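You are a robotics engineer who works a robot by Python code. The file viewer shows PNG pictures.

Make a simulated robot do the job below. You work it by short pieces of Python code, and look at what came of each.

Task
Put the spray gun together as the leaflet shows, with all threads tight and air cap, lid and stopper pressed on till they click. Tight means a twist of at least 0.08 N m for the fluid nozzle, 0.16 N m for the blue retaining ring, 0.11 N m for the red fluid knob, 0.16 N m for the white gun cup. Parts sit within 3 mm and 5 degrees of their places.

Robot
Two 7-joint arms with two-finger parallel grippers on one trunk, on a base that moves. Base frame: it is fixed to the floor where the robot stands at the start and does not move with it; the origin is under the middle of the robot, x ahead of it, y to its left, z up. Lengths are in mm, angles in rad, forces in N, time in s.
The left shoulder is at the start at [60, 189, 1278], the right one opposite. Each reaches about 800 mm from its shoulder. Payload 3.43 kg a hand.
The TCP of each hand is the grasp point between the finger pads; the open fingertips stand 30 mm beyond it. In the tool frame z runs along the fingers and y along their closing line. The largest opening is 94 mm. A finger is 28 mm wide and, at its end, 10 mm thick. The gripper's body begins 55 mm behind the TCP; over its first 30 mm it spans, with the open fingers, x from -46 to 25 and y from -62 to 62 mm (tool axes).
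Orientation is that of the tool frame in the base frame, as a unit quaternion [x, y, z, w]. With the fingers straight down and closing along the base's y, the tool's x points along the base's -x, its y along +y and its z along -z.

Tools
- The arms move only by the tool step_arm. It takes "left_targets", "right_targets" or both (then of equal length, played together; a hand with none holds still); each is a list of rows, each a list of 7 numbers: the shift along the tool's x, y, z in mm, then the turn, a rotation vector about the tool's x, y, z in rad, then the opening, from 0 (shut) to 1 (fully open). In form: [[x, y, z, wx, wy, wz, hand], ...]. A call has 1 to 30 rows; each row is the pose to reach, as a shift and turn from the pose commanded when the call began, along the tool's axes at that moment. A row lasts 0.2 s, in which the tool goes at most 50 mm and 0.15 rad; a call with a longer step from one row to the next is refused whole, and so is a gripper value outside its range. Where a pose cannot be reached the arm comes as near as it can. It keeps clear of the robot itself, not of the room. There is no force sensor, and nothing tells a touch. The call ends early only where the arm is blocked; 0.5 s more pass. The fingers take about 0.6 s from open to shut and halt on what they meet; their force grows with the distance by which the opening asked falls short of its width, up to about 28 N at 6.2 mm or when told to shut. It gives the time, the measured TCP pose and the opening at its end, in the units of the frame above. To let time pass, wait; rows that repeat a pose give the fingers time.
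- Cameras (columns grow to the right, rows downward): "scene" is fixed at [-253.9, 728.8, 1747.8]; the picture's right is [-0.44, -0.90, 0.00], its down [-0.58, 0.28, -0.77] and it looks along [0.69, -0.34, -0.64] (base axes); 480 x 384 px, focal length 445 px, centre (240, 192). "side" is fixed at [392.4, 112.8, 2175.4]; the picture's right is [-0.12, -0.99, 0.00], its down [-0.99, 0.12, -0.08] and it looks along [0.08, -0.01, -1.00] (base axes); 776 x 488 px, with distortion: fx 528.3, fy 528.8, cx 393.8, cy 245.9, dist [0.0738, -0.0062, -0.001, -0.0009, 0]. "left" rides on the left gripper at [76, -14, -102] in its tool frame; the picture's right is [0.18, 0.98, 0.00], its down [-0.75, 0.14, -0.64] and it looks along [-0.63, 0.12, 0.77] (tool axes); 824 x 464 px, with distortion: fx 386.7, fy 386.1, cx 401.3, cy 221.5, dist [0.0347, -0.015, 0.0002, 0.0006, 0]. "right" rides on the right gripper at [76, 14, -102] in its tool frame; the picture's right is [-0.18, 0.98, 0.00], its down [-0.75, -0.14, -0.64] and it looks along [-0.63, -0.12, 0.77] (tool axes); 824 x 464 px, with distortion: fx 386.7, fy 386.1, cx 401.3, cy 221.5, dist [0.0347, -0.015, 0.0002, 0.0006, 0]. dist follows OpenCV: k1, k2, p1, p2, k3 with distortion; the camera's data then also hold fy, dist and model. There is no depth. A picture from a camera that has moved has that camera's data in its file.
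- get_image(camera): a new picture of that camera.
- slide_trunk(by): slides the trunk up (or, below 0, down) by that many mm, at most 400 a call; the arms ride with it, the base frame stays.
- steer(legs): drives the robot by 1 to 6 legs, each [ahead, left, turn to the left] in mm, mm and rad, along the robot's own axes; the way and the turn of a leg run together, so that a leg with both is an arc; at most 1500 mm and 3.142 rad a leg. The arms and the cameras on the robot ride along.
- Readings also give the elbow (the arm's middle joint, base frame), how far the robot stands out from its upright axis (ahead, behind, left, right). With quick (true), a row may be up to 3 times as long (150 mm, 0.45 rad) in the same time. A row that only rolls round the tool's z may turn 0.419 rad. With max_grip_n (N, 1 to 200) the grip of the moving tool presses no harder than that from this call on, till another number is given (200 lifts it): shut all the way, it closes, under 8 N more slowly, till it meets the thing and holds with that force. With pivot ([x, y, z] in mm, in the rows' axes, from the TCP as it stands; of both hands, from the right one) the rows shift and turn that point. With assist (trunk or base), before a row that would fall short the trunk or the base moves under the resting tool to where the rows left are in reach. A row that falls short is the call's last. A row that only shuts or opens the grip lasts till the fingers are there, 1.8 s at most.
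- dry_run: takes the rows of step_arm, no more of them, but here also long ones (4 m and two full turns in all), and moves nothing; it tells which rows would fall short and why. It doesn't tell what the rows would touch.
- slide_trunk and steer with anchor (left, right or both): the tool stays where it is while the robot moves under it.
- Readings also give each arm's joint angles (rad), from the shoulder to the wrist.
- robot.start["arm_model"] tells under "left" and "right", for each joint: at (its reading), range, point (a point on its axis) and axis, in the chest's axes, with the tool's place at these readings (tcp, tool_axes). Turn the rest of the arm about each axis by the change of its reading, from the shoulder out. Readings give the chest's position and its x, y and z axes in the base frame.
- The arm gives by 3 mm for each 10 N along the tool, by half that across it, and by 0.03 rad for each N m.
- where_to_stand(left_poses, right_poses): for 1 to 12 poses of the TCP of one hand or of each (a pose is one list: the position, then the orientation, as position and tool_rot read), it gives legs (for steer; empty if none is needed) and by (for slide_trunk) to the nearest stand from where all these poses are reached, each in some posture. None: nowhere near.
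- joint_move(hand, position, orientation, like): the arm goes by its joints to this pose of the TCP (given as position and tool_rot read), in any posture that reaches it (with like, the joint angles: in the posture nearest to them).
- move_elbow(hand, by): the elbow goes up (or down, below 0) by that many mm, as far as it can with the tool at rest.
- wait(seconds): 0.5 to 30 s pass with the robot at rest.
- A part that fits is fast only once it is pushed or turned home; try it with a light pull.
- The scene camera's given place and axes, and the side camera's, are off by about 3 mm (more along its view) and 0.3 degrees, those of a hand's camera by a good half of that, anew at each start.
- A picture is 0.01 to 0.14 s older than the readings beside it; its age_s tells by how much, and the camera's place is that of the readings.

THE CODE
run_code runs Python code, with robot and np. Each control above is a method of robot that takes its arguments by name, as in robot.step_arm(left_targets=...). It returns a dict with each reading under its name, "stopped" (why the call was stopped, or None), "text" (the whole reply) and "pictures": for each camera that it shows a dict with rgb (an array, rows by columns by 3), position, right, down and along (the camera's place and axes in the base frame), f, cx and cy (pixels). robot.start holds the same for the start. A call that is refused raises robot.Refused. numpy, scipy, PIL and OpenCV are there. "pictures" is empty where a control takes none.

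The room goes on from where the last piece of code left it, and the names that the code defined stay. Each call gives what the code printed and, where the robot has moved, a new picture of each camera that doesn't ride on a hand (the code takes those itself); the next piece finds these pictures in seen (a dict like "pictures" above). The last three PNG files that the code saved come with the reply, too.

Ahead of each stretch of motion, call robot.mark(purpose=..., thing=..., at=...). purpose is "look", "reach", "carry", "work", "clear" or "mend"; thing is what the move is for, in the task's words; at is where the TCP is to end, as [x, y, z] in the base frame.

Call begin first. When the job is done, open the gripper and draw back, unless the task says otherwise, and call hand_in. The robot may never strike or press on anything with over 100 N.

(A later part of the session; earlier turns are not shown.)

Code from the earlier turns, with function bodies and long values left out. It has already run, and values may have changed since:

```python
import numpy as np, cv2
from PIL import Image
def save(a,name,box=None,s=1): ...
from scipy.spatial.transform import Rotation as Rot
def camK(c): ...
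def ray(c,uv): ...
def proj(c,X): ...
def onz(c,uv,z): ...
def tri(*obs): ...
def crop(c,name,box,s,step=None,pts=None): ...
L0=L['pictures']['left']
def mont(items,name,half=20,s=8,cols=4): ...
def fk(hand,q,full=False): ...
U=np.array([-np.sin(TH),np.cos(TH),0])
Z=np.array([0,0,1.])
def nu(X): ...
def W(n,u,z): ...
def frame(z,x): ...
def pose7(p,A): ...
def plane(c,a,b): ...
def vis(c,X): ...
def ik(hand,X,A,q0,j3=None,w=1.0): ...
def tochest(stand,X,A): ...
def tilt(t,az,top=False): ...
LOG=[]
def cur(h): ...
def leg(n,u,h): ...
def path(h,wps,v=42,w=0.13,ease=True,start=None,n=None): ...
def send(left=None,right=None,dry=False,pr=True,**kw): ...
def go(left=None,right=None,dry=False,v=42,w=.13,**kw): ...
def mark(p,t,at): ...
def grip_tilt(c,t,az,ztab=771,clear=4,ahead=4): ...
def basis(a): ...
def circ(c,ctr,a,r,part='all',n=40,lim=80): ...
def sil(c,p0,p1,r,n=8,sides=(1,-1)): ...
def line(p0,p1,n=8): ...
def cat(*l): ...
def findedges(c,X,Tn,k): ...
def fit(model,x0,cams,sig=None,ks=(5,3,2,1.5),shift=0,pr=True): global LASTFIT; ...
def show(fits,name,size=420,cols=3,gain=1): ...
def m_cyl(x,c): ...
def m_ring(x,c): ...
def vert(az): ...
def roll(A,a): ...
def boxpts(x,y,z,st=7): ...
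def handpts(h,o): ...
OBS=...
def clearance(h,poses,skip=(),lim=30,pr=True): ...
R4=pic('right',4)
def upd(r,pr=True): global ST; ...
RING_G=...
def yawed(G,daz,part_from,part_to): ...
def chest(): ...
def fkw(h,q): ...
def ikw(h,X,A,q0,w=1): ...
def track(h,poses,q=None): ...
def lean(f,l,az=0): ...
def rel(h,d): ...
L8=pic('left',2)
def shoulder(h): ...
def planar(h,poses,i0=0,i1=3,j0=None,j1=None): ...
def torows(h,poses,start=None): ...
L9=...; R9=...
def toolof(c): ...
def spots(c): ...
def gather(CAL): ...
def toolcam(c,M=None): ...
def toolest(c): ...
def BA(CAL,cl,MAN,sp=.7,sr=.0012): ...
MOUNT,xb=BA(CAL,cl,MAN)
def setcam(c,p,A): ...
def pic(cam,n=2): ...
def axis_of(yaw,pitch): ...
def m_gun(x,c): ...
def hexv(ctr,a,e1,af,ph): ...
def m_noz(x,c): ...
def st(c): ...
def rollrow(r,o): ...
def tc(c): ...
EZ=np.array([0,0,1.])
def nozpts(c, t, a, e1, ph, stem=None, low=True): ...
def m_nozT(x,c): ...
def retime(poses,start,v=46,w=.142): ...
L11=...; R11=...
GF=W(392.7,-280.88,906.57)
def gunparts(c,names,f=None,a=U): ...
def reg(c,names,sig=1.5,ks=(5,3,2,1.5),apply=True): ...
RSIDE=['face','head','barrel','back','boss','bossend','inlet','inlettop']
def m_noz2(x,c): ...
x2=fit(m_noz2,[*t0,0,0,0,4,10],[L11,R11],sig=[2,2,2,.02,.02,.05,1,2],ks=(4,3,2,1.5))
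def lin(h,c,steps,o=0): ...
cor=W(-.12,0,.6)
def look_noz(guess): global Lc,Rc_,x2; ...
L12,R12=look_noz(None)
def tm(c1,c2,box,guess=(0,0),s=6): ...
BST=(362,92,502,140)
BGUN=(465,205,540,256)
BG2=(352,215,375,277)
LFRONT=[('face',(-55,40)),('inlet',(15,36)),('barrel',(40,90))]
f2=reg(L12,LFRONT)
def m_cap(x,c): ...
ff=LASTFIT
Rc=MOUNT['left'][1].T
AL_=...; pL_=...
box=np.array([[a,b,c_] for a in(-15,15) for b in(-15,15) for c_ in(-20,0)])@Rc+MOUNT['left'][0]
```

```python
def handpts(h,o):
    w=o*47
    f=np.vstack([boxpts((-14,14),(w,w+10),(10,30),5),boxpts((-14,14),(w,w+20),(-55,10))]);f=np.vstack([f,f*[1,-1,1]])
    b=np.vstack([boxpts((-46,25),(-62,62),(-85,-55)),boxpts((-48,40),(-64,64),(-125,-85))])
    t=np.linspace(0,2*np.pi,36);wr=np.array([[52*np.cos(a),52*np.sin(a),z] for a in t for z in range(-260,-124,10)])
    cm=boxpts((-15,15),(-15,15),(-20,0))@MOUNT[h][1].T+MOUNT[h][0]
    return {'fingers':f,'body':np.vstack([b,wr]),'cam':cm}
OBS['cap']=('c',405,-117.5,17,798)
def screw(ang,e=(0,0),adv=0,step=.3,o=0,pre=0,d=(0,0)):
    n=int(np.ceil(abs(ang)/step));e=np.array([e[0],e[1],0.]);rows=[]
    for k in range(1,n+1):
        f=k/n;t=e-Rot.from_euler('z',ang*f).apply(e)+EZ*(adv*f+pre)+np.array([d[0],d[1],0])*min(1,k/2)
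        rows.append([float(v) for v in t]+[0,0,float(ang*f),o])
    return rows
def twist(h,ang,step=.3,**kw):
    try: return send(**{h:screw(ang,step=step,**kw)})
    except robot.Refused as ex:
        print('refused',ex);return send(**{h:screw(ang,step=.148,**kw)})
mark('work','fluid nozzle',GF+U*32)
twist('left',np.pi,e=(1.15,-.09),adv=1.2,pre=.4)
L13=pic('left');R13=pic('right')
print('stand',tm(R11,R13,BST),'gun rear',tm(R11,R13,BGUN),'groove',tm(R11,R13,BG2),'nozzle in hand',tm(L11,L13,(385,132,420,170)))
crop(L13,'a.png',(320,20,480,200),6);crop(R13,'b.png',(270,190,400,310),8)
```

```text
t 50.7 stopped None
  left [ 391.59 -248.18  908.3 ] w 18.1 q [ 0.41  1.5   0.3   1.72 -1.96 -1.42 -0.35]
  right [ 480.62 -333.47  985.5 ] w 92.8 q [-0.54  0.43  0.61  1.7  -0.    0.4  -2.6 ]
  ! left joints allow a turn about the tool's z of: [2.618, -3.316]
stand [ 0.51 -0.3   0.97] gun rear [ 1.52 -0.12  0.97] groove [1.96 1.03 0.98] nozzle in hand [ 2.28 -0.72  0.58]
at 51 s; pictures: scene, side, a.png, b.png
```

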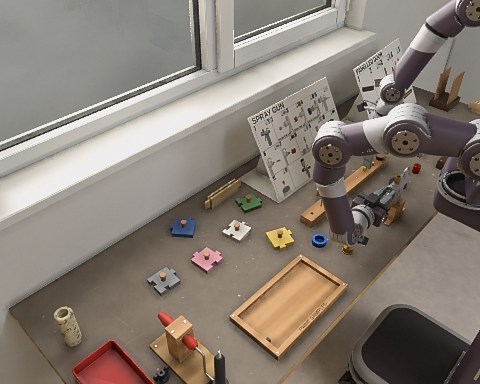

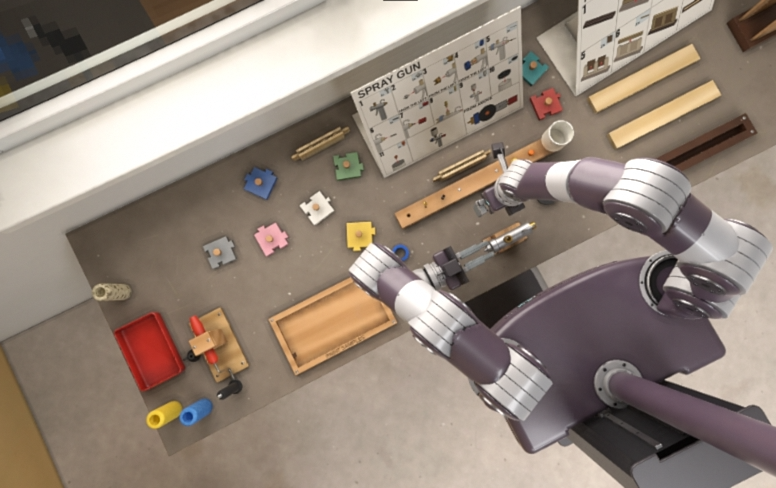

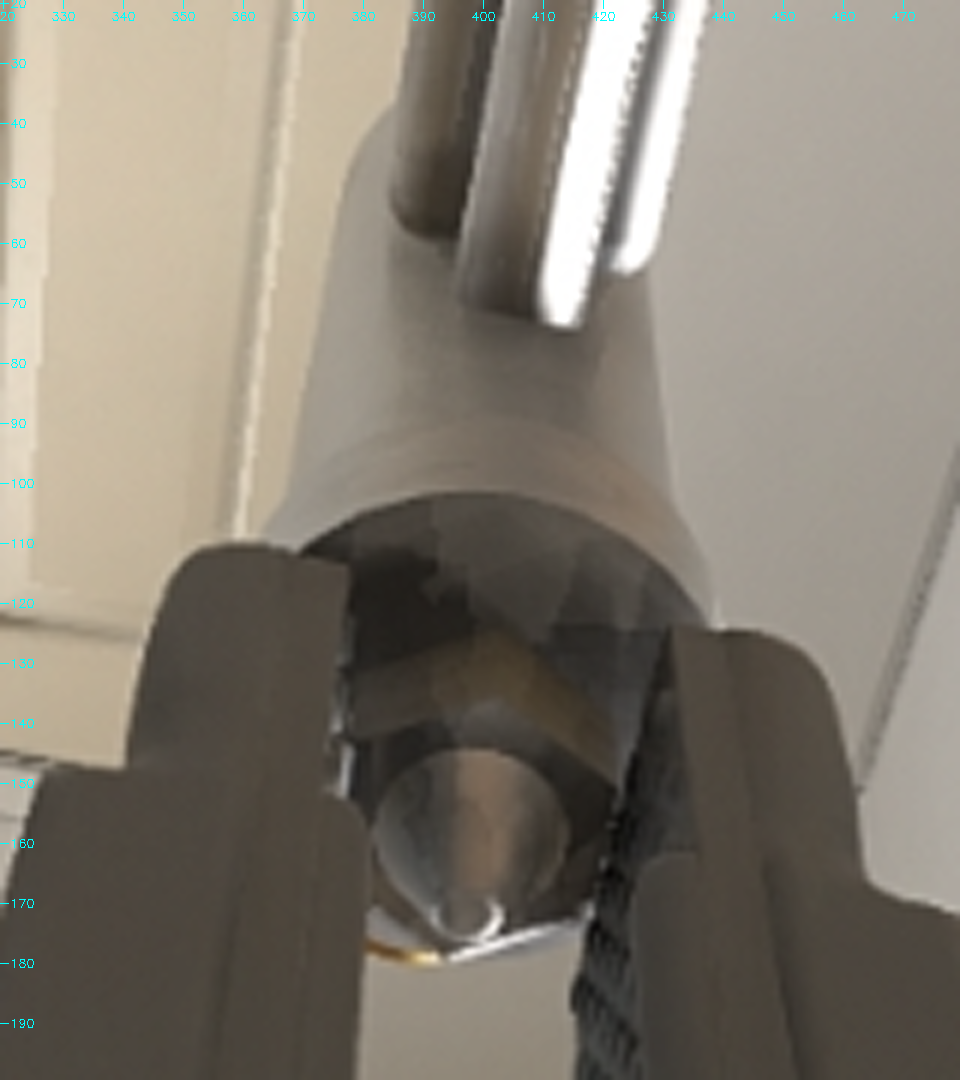

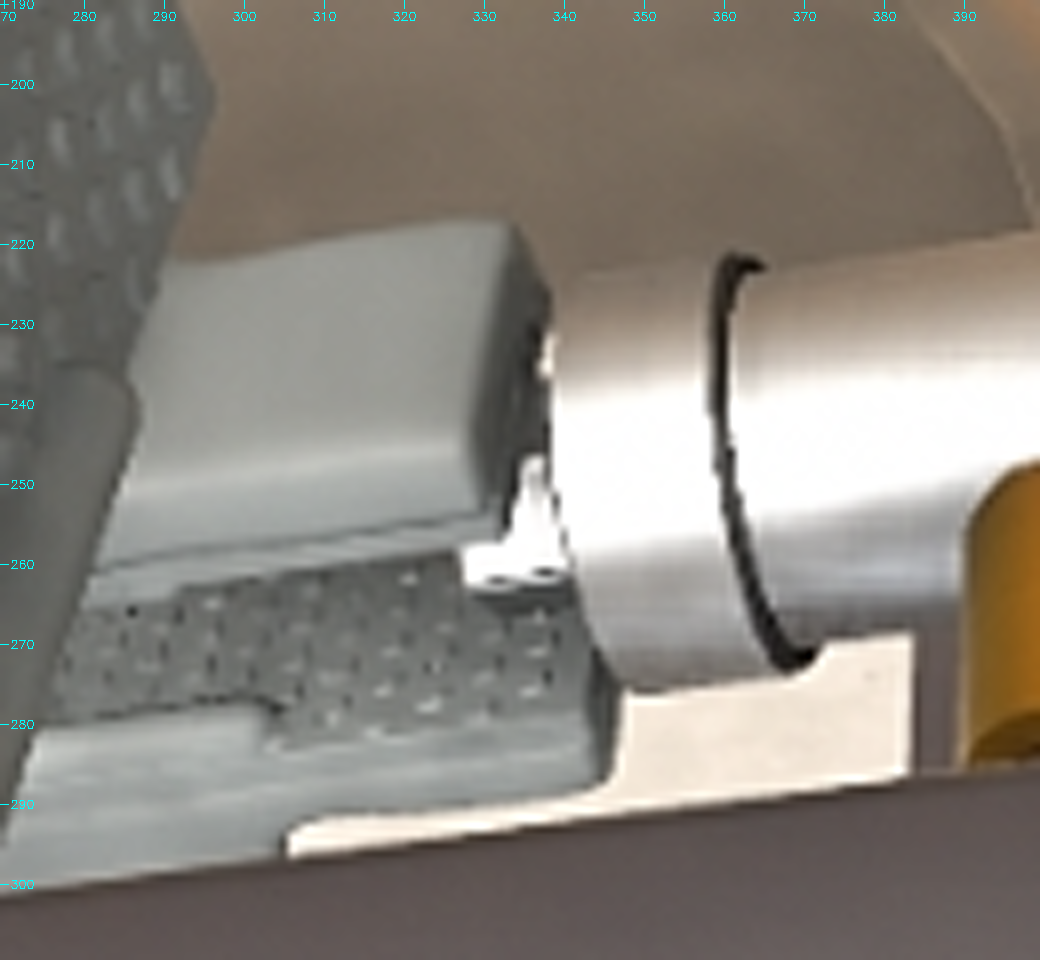

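```python
twist('left',2.5,e=(1.15,-.09),adv=.6,step=.36)
L14=pic('left');R14=pic('right')
print('stand',tm(R11,R14,BST),'gun rear',tm(R11,R14,BGUN),'groove',tm(R11,R14,BG2))
crop(L14,'a.png',(320,20,480,200),6);crop(R14,'b.png',(270,190,400,310),8)
```

```text
t 52.5 stopped None
  left [ 390.44 -247.54  906.  ] w 18.1 q [ 0.41  1.35  0.6   1.5  -1.97 -1.45 -2.79]
  right [ 480.46 -333.3   985.6 ] w 92.8 q [-0.54  0.43  0.61  1.7  -0.    0.4  -2.6 ]
  ! left joints allow a turn about the tool's z of: [0.175, -5.76]
stand [ 0.72 -0.44  0.98] gun rear [ 2.07 -0.28  0.96] groove [2.63 1.02 0.96]
at 53 s; pictures: scene, side, a.png, b.png
```

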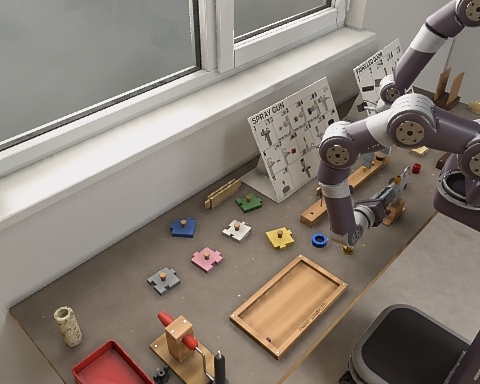

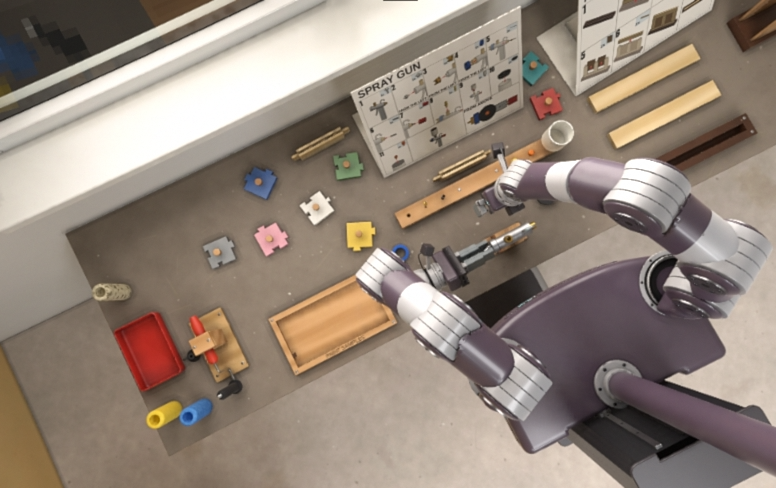

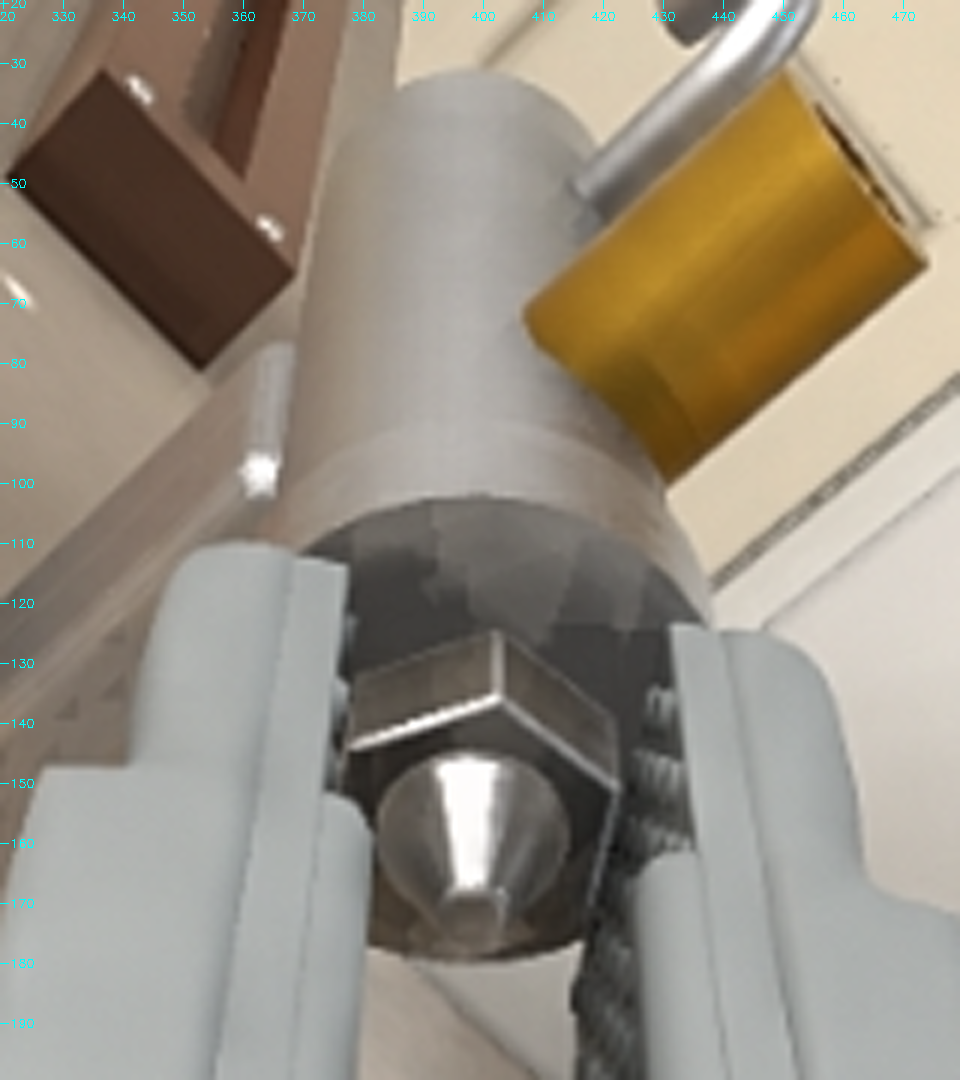

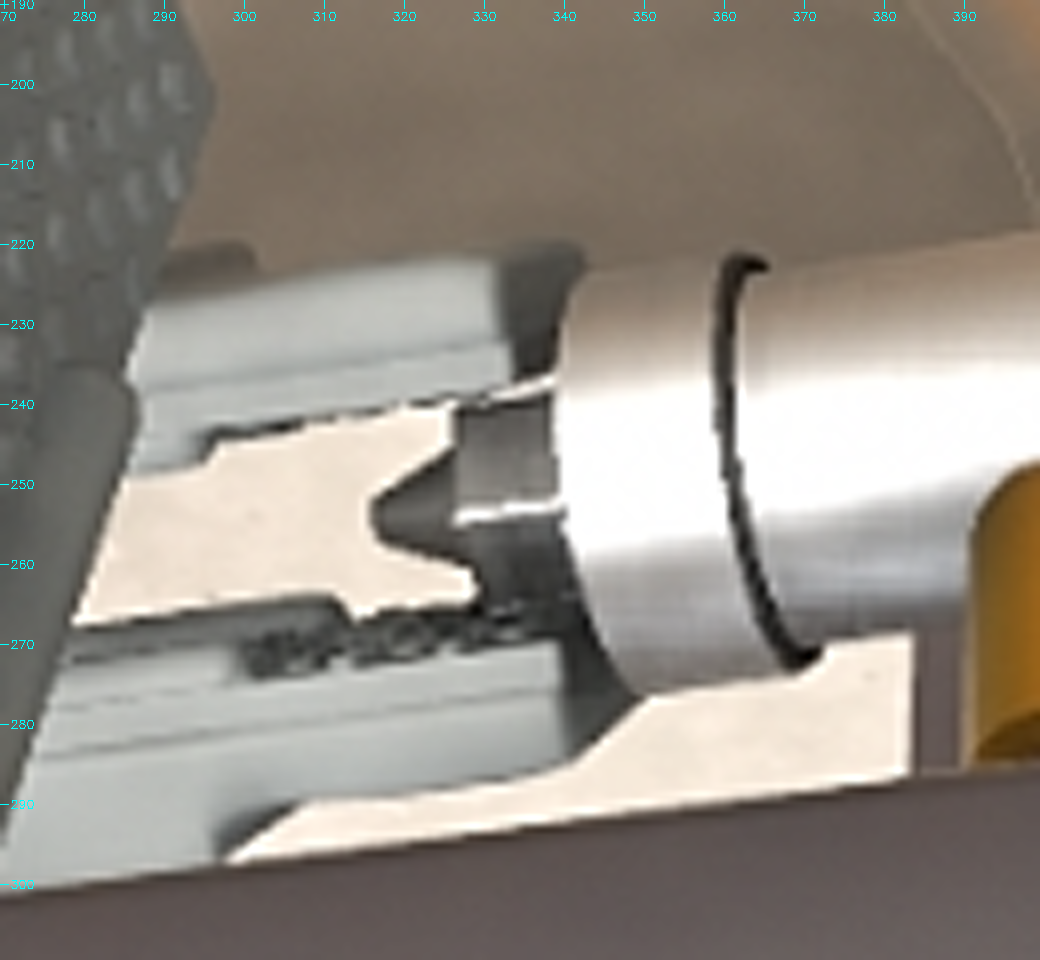

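```python
def gap_left(c):
    t=tc(c)
    xn_=fit(m_nozT,[1.15,-.1,22.2,0,0,0],[t],sig=[.3,.3,1.,.01,.01,.1],ks=(2,1.5),pr=False);f1=LASTFIT
    def mf(x,c): return cat(circ(c,np.array([xn_[0]+x[1],xn_[1]+x[2],x[0]]),EZ,16.9,(-38,38),n=40),circ(c,np.array([xn_[0]+x[1],xn_[1]+x[2],x[0]]),EZ,16.9,(160,200),n=16))
    xf=fit(mf,[34,0,0],[t],sig=[3,.05,.3],ks=(3,2,1.5),pr=False)
    print(c['id'],'nozzle',xn_,'face',xf,'gap',round(xf[0]-xn_[2]-9,2));return [(t,np.vstack([f1[0][1],LASTFIT[0][1]]))]
ff=[]
for c in(L12,L13,L14): ff+=gap_left(c)
show(ff,'a.png',430)
def gap_right(c,u0=-268):
    setcam(c,R11['tp'],R11['tA']);reg(c,RSIDE)
    def m(x,c):
        t=W(392.7+x[1],x[0],906.57);return cat(circ(c,t+U*8.7,U,1.7,'near',n=12,lim=70),*[line(t+s*5.7,t+U*8.7+s*1.7,5) for s in (np.cross(U,(np.array(c['position'])-t)/np.linalg.norm(np.array(c['position'])-t))*k for k in(1,-1))])
    x=fit(m,[u0,0],[c],sig=[3,1],ks=(3,2,1.5));print('gap',x[0]-9+280.88)
gap_right(R14,-270);show(LASTFIT,'b.png',500)
```

```text
24 nozzle [ 1.26 -0.22 21.99  0.01 -0.    0.  ] face [34.18  0.01  0.14] gap 3.19
26 nozzle [ 1.07 -0.14 22.78 -0.   -0.   -0.  ] face [34.3  -0.01  0.09] gap 2.52
28 nozzle [ 1.24 -0.23 21.75  0.01 -0.   -0.02] face [33.21  0.    0.11] gap 2.46
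fit [-0.47 -1.42  0.22] rms 0.57 n ['142/146'] 
fit [-269.05   -0.57] rms 0.44 n ['14/16'] 
gap 2.829105716181857
at 53 s; pictures: a.png, b.png
```

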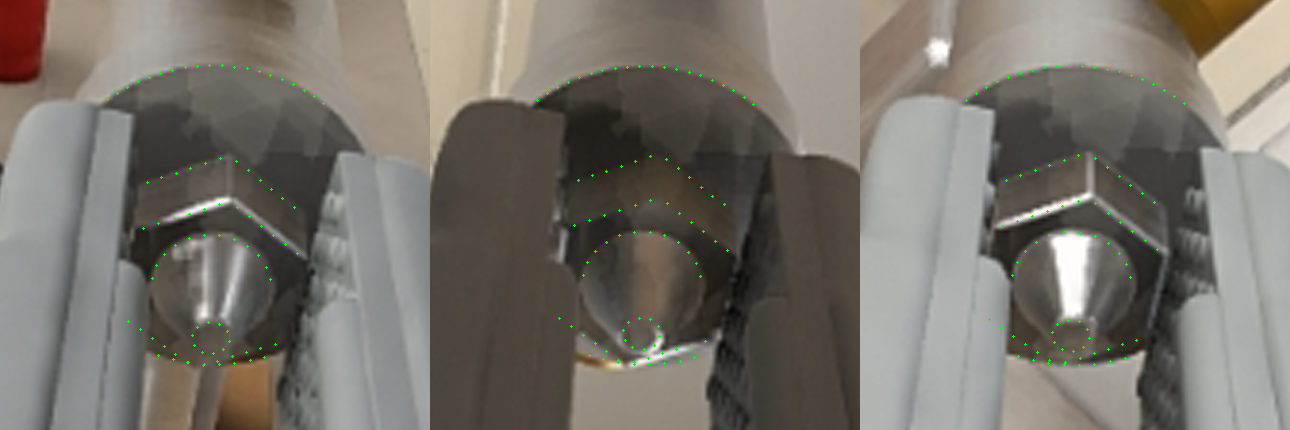

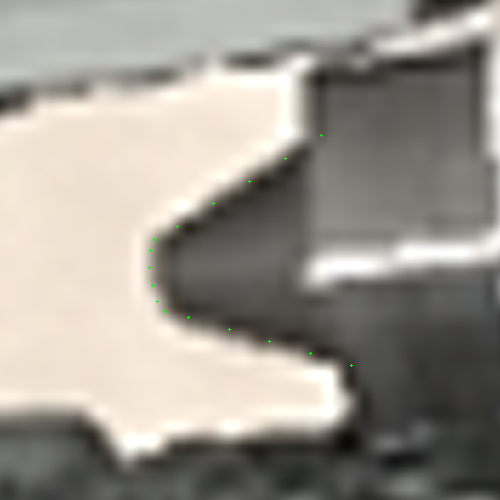

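```python
send(left=[[0,0,-1.5,0,0,0,0],[0,0,-3,0,0,0,0]])
L15=pic('left');R15=pic('right')
print('stand',tm(R11,R15,BST),'gun rear',tm(R11,R15,BGUN),'groove',tm(R11,R15,BG2),'nozzle',tm(R14,R15,(312,243,334,262)))
ff=gap_left(L15)
crop(L15,'a.png',(320,20,480,200),6);crop(R15,'b.png',(270,190,400,310),8)
```

```text
t 53.2 stopped None
  left [ 390.58 -247.17  905.6 ] w 18.1 q [ 0.42  1.35  0.6   1.5  -1.98 -1.45 -2.78]
  right [ 480.57 -333.88  985.6 ] w 92.8 q [-0.54  0.43  0.61  1.7  -0.    0.4  -2.6 ]
  ! left joints allow a turn about the tool's z of: [0.175, -5.76]
stand [ 0.1  -0.22  0.99] gun rear [-0.59  0.66  0.96] groove [-0.1   1.01  0.99] nozzle [-2.55 -0.18  0.96]
30 nozzle [ 1.22 -0.25 21.76  0.01 -0.   -0.02] face [33.32 -0.    0.12] gap 2.57
at 53 s; pictures: scene, side, a.png, b.png
```

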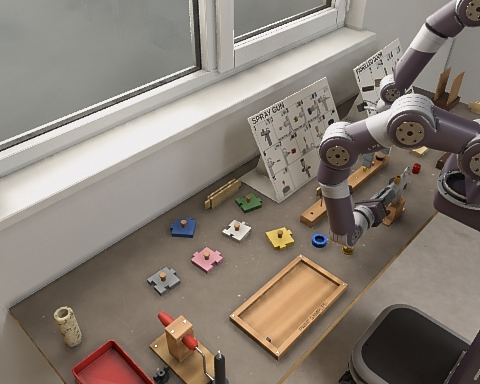

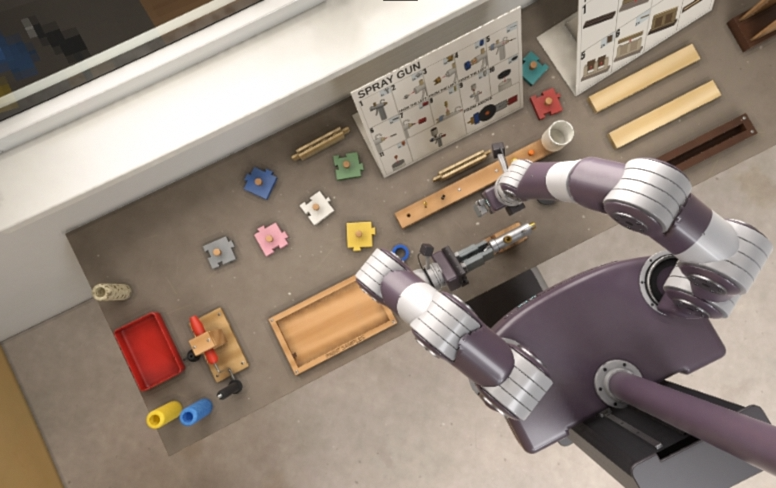

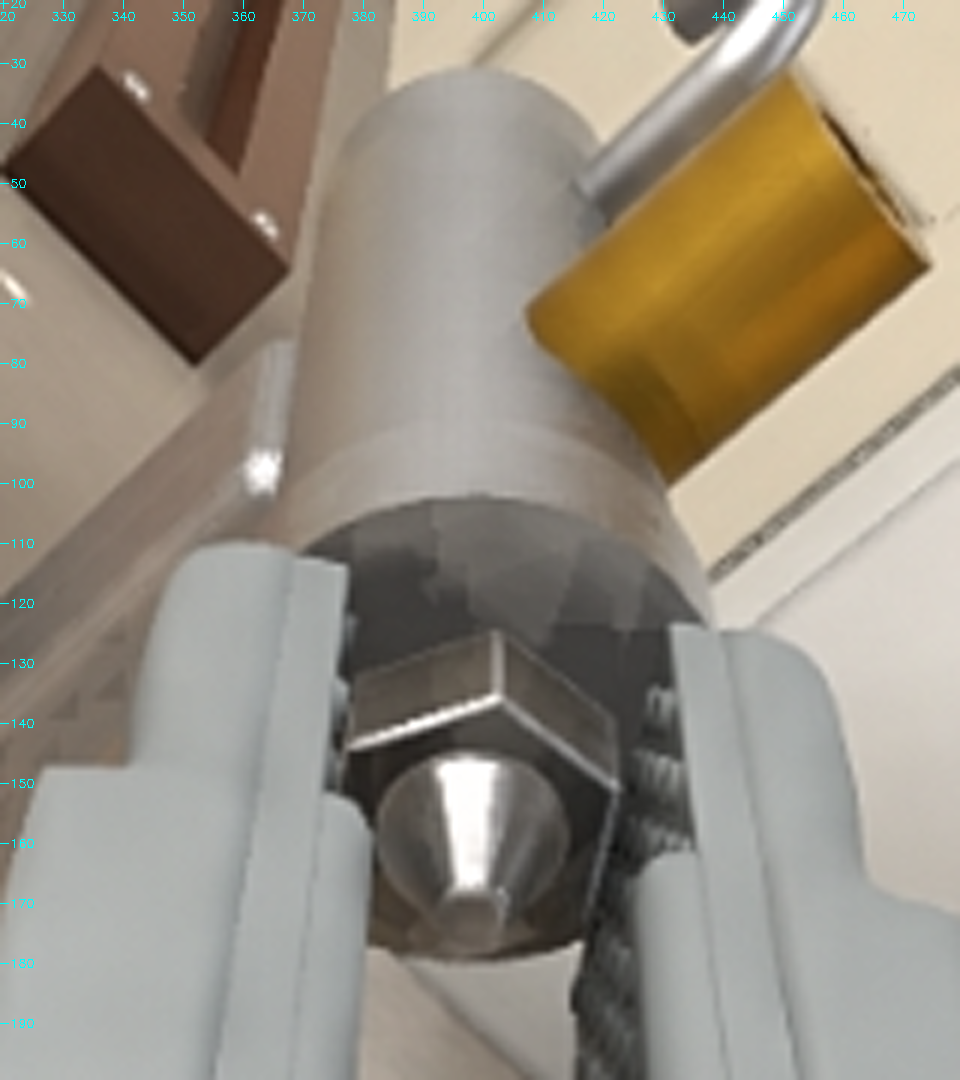

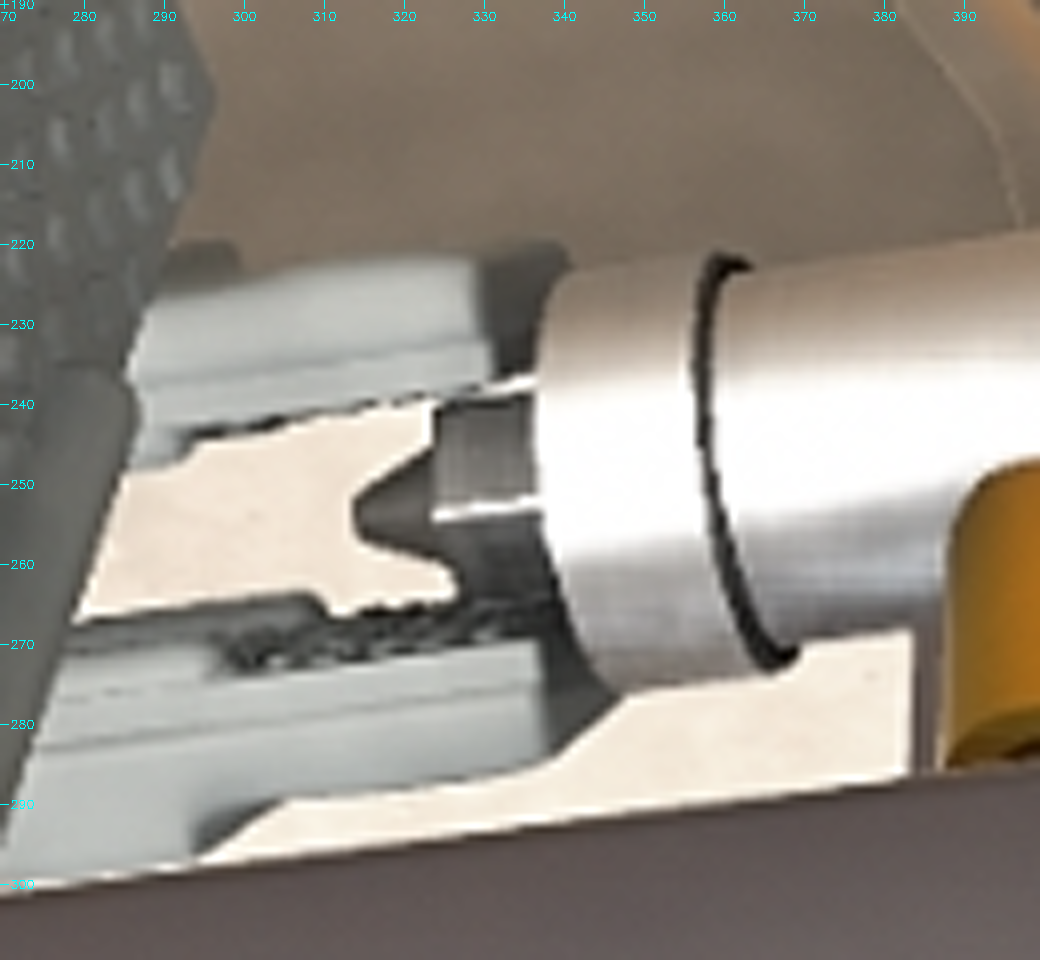

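```python
send(left=[[0,0,-2.5,0,0,0,0]])
L16=pic('left');R16=pic('right')
print('stand',tm(R11,R16,BST),'gun rear',tm(R11,R16,BGUN),'groove',tm(R11,R16,BG2),'nozzle',tm(R14,R16,(312,243,334,262),(-4,0)))
ff=gap_left(L16)
crop(R16,'b.png',(270,190,400,310),8)
```

```text
t 53.8 stopped None
  left [ 390.65 -245.81  906.  ] w 18.0 q [ 0.43  1.35  0.6   1.5  -1.98 -1.45 -2.78]
  right [ 481.02 -333.83  984.9 ] w 92.8 q [-0.54  0.43  0.61  1.7  -0.    0.4  -2.6 ]
  ! left joints allow a turn about the tool's z of: [0.175, -5.76]
stand [-0.27  0.05  0.99] gun rear [-3.17  2.32  0.94] groove [-2.71  1.17  0.97] nozzle [-4.67 -0.36  0.95]
32 nozzle [ 1.21 -0.14 21.65  0.01 -0.   -0.  ] face [33.49 -0.01  0.03] gap 2.84
at 54 s; pictures: scene, side, b.png
```

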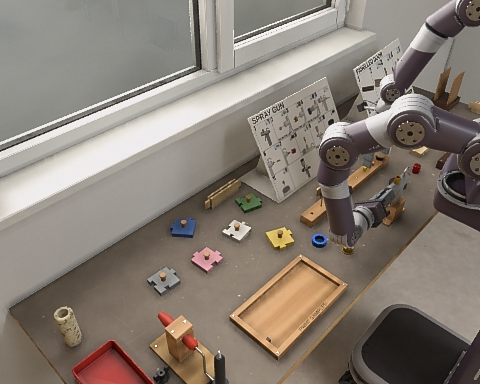

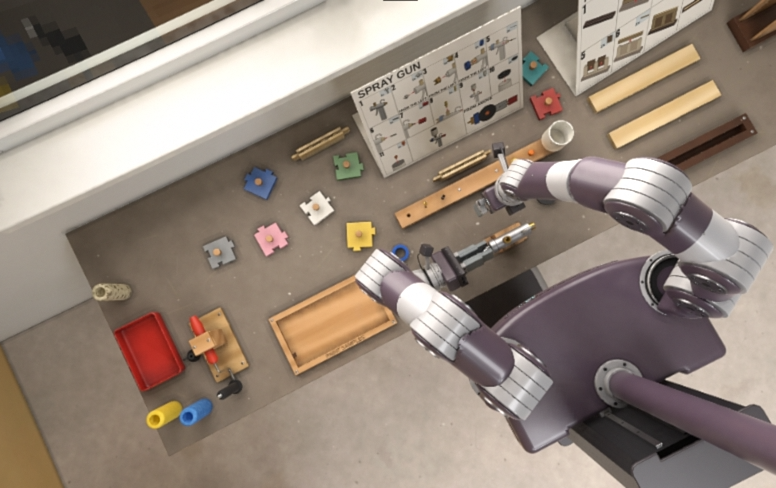

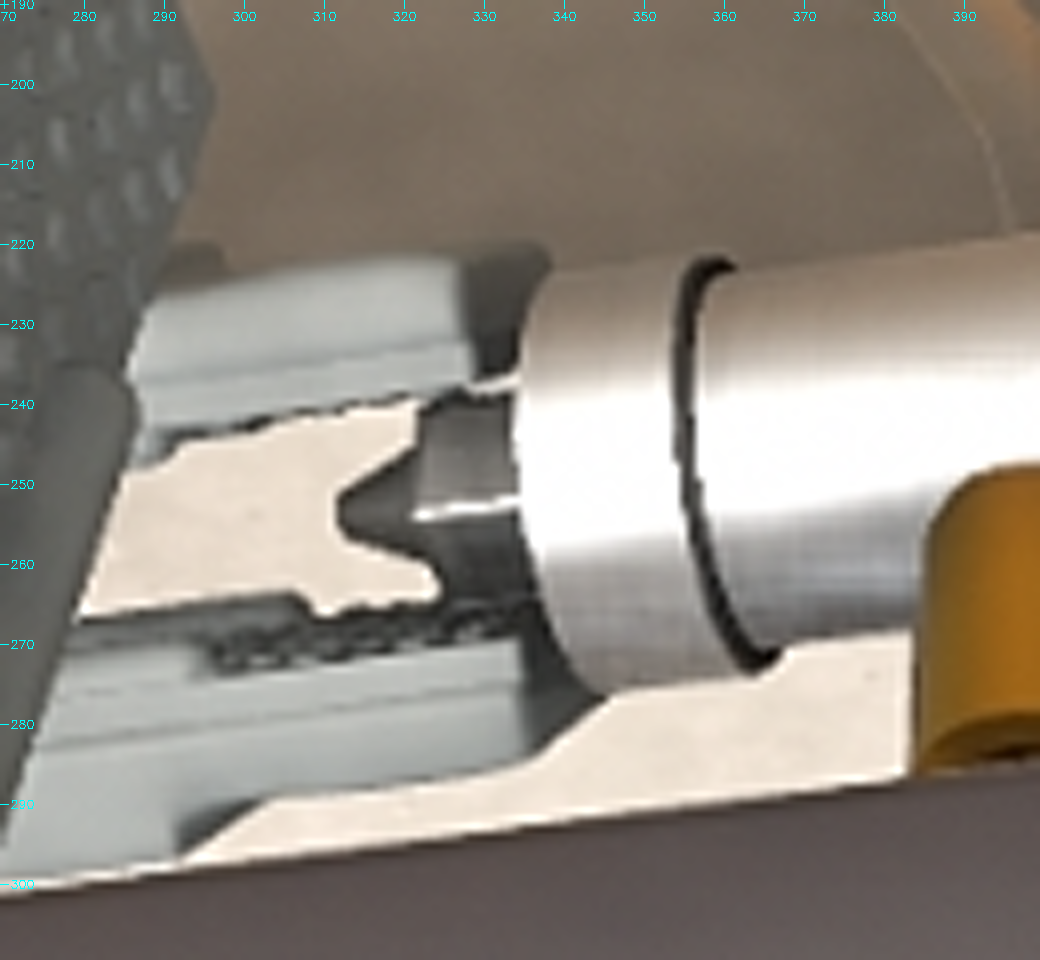

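```python
def rewind(h,ang,o,shift=(0,0,0),first=None,grip=20,step=.41):
    rows=[];z=np.zeros(3)
    if first is not None: z=np.array(first,float);rows.append(list(z)+[0,0,0,0])
    rows.append(list(z)+[0,0,0,o]);n=int(np.ceil(abs(ang)/step))
    for k in range(1,n+1): rows.append(list(z+np.array(shift)*min(1,k/(n/2)))+[0,0,ang*k/n,o])
    rows.append(rows[-1][:6]+[0])
    return send(**{h:[[float(v) for v in r] for r in rows]},max_grip_n=grip)
mark('work','fluid nozzle',GF+U*32)
rewind('left',-5.65,.34,shift=(1.1,-.1,0),first=(0,0,3.3))
L17=pic('left');R17=pic('right')
print('stand',tm(R11,R17,BST),'gun rear',tm(R11,R17,BGUN),'groove',tm(R11,R17,BG2))
crop(L17,'a.png',(320,20,480,200),6);crop(R17,'b.png',(270,190,400,310),8)
```

```text
t 58.8 stopped None
  left [ 392.48 -246.06  907.9 ] w 18.0 q [ 0.42  1.55  0.19  1.77 -1.97 -1.42  2.8 ]
  right [ 480.19 -332.88  985.6 ] w 92.8 q [-0.54  0.43  0.61  1.7  -0.    0.4  -2.6 ]
  ! left joints allow a turn about the tool's z of: [5.934, -0.175]
stand [ 0.74 -0.37  0.98] gun rear [ 0.81 -0.59  0.97] groove [0.94 0.4  0.99]
at 59 s; pictures: scene, side, a.png, b.png
```

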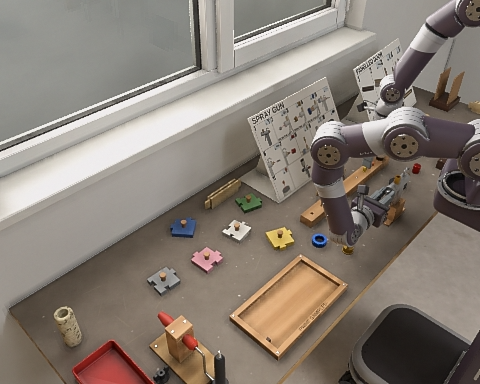

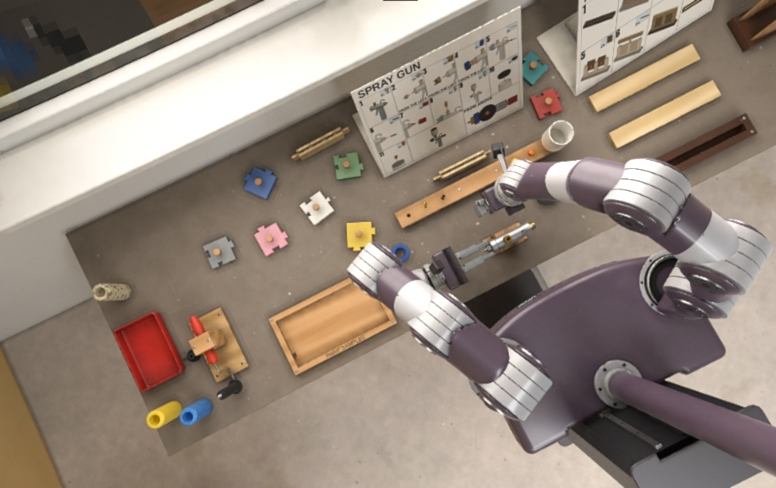

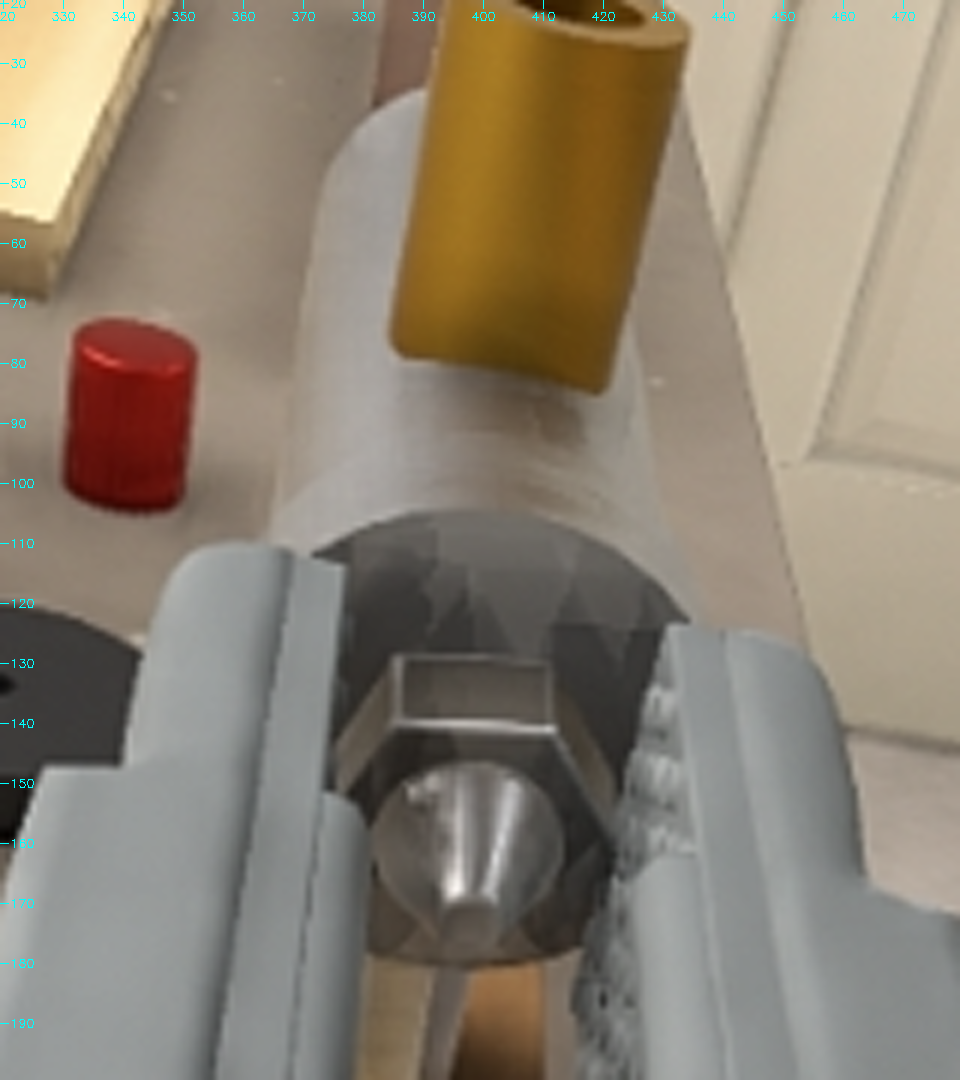

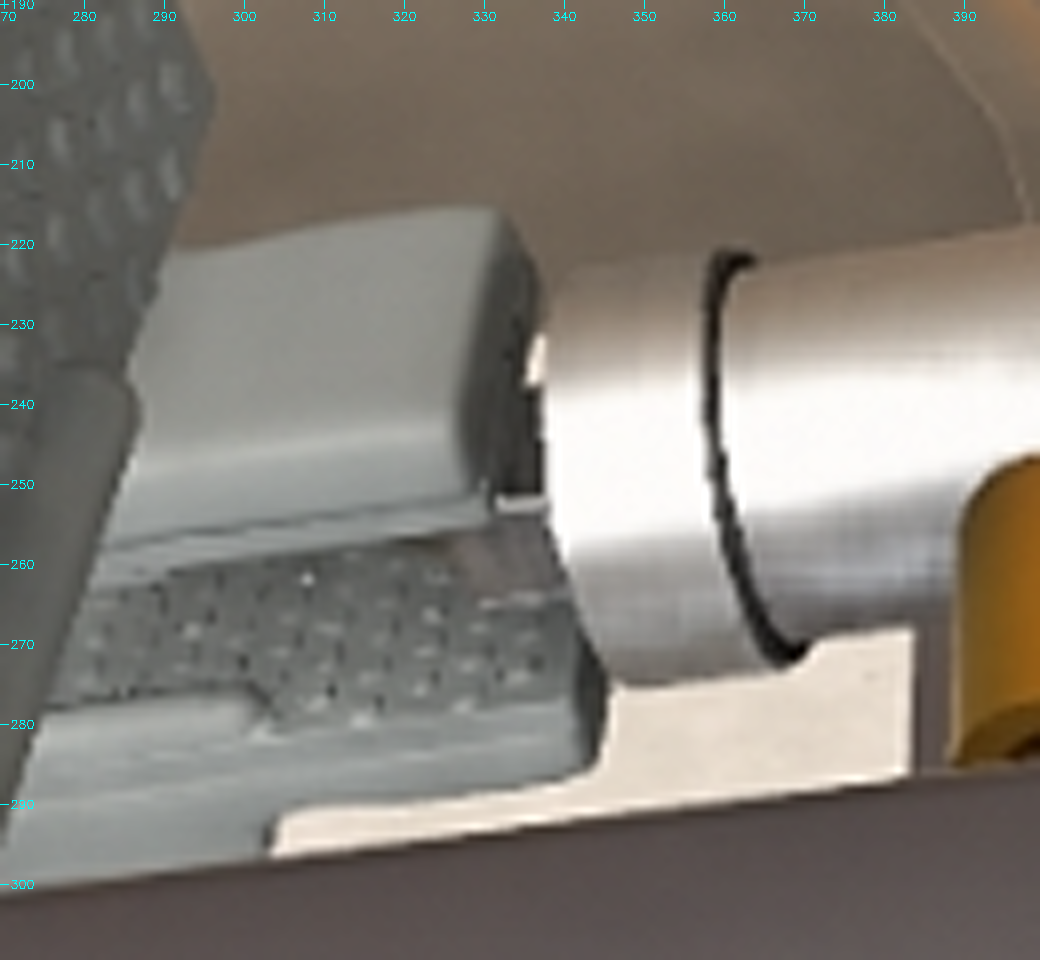

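```python
twist('left',2.8,e=(0,0),adv=.8,pre=.3,step=.36)
L18=pic('left');R18=pic('right')
print('stand',tm(R11,R18,BST),'gun rear',tm(R11,R18,BGUN),'groove',tm(R11,R18,BG2))
def pair(c1,c2,box,s,name,gain=1): 
    Image.fromarray(np.hstack([crop(np.clip(c['rgb']*float(gain),0,255).astype(np.uint8),None,box,s) for c in(c1,c2)])).save(name)
pair(L17,L18,(355,90,445,190),7,'a.png',1.4);crop(R18,'b.png',(290,210,380,290),7)
```

```text
t 60.8 stopped None
  left [ 390.15 -247.76  907.6 ] w 18.0 q [ 0.42  1.46  0.37  1.68 -1.96 -1.43  0.01]
  right [ 480.25 -333.01  985.6 ] w 92.8 q [-0.54  0.45  0.57  1.72 -0.    0.4  -2.6 ]
  ! left joints allow a turn about the tool's z of: [3.142, -2.967]
stand [ 0.64 -0.31  0.98] gun rear [1.8  0.42 0.96] groove [2.25 1.52 0.96]
at 61 s; pictures: scene, side, a.png, b.png
```

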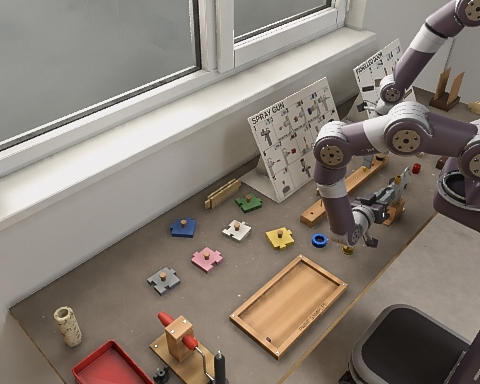

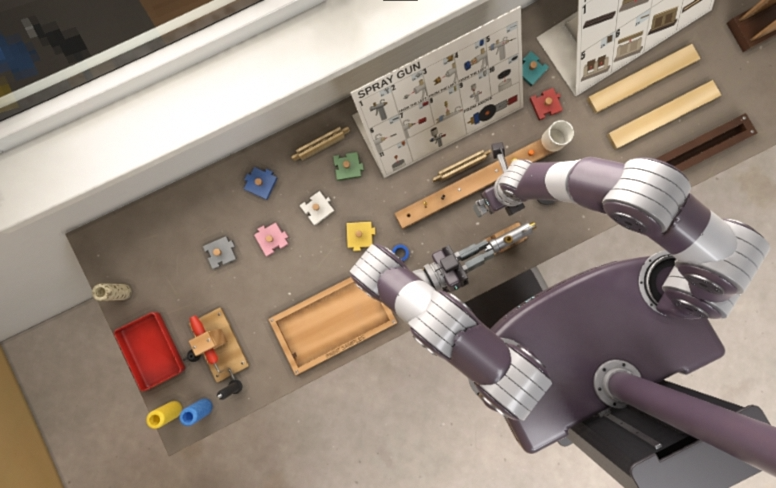

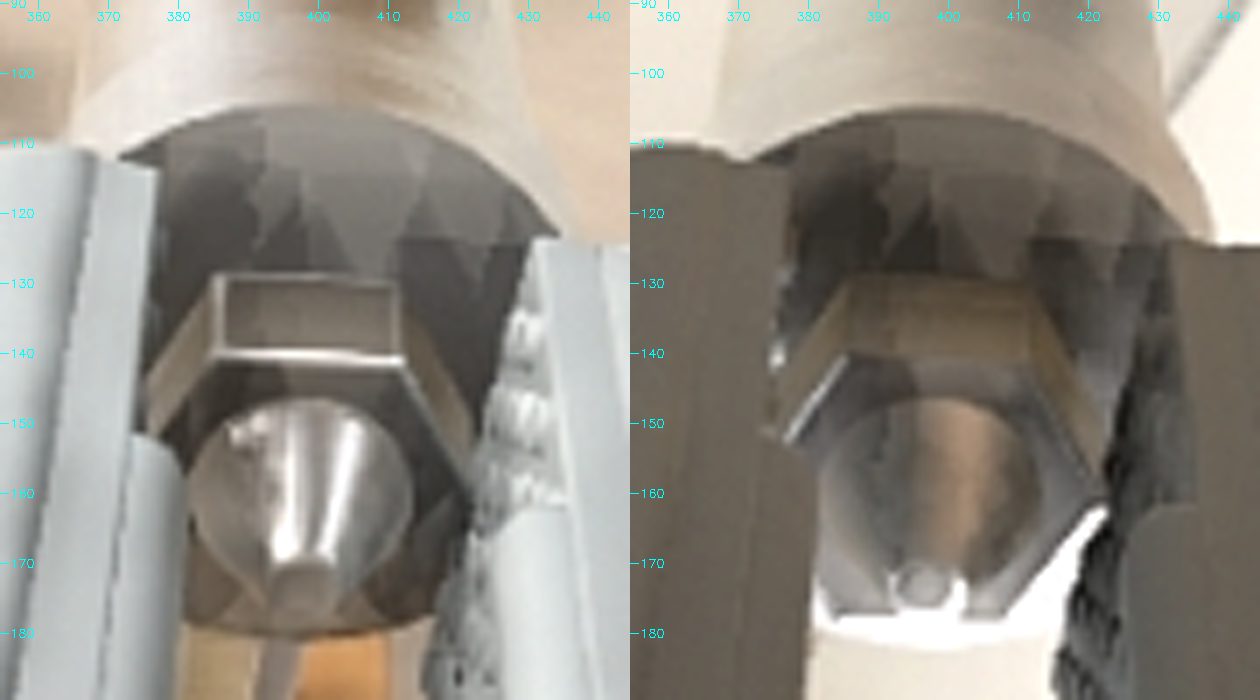

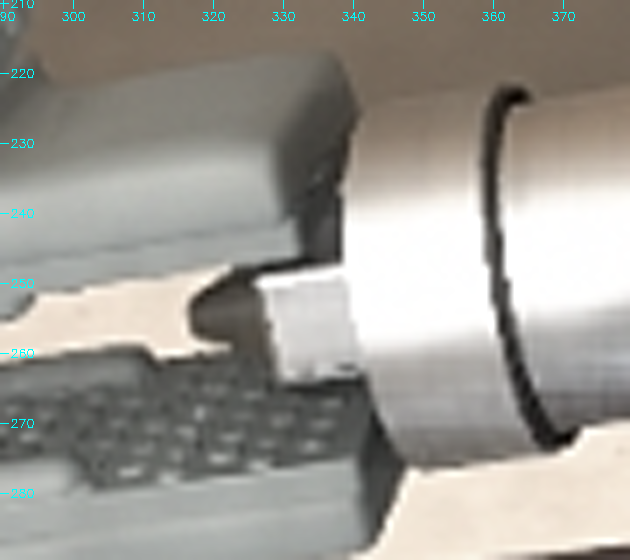

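```python
twist('left',2.8,e=(0,0),adv=.4,step=.36)
L19=pic('left');R19=pic('right')
print('stand',tm(R11,R19,BST),'gun rear',tm(R11,R19,BGUN),'groove',tm(R11,R19,BG2))
pair(L17,L19,(355,90,445,190),7,'a.png',1.4);pair(R14,R19,(290,210,380,290),7,'b.png')
gap_right(R19,-270.5)
```

```text
t 63.1 stopped None
  left [ 392.45 -247.    907.  ] w 18.0 q [ 0.41  1.31  0.65  1.49 -1.97 -1.45 -2.73]
  right [ 480.28 -332.92  985.6 ] w 92.8 q [-0.54  0.45  0.56  1.74 -0.    0.4  -2.6 ]
  ! left joints allow a turn about the tool's z of: [0.349, -5.76]
stand [ 0.67 -0.2   0.98] gun rear [ 1.38 -0.17  0.98] groove [1.83 0.81 0.98]
fit [-0.48 -1.01 -0.03] rms 0.48 n ['137/146'] 
fit [-270.01   -0.35] rms 0.55 n ['16/16'] 
gap 1.8668801333960232
at 63 s; pictures: scene, side, a.png, b.png
```

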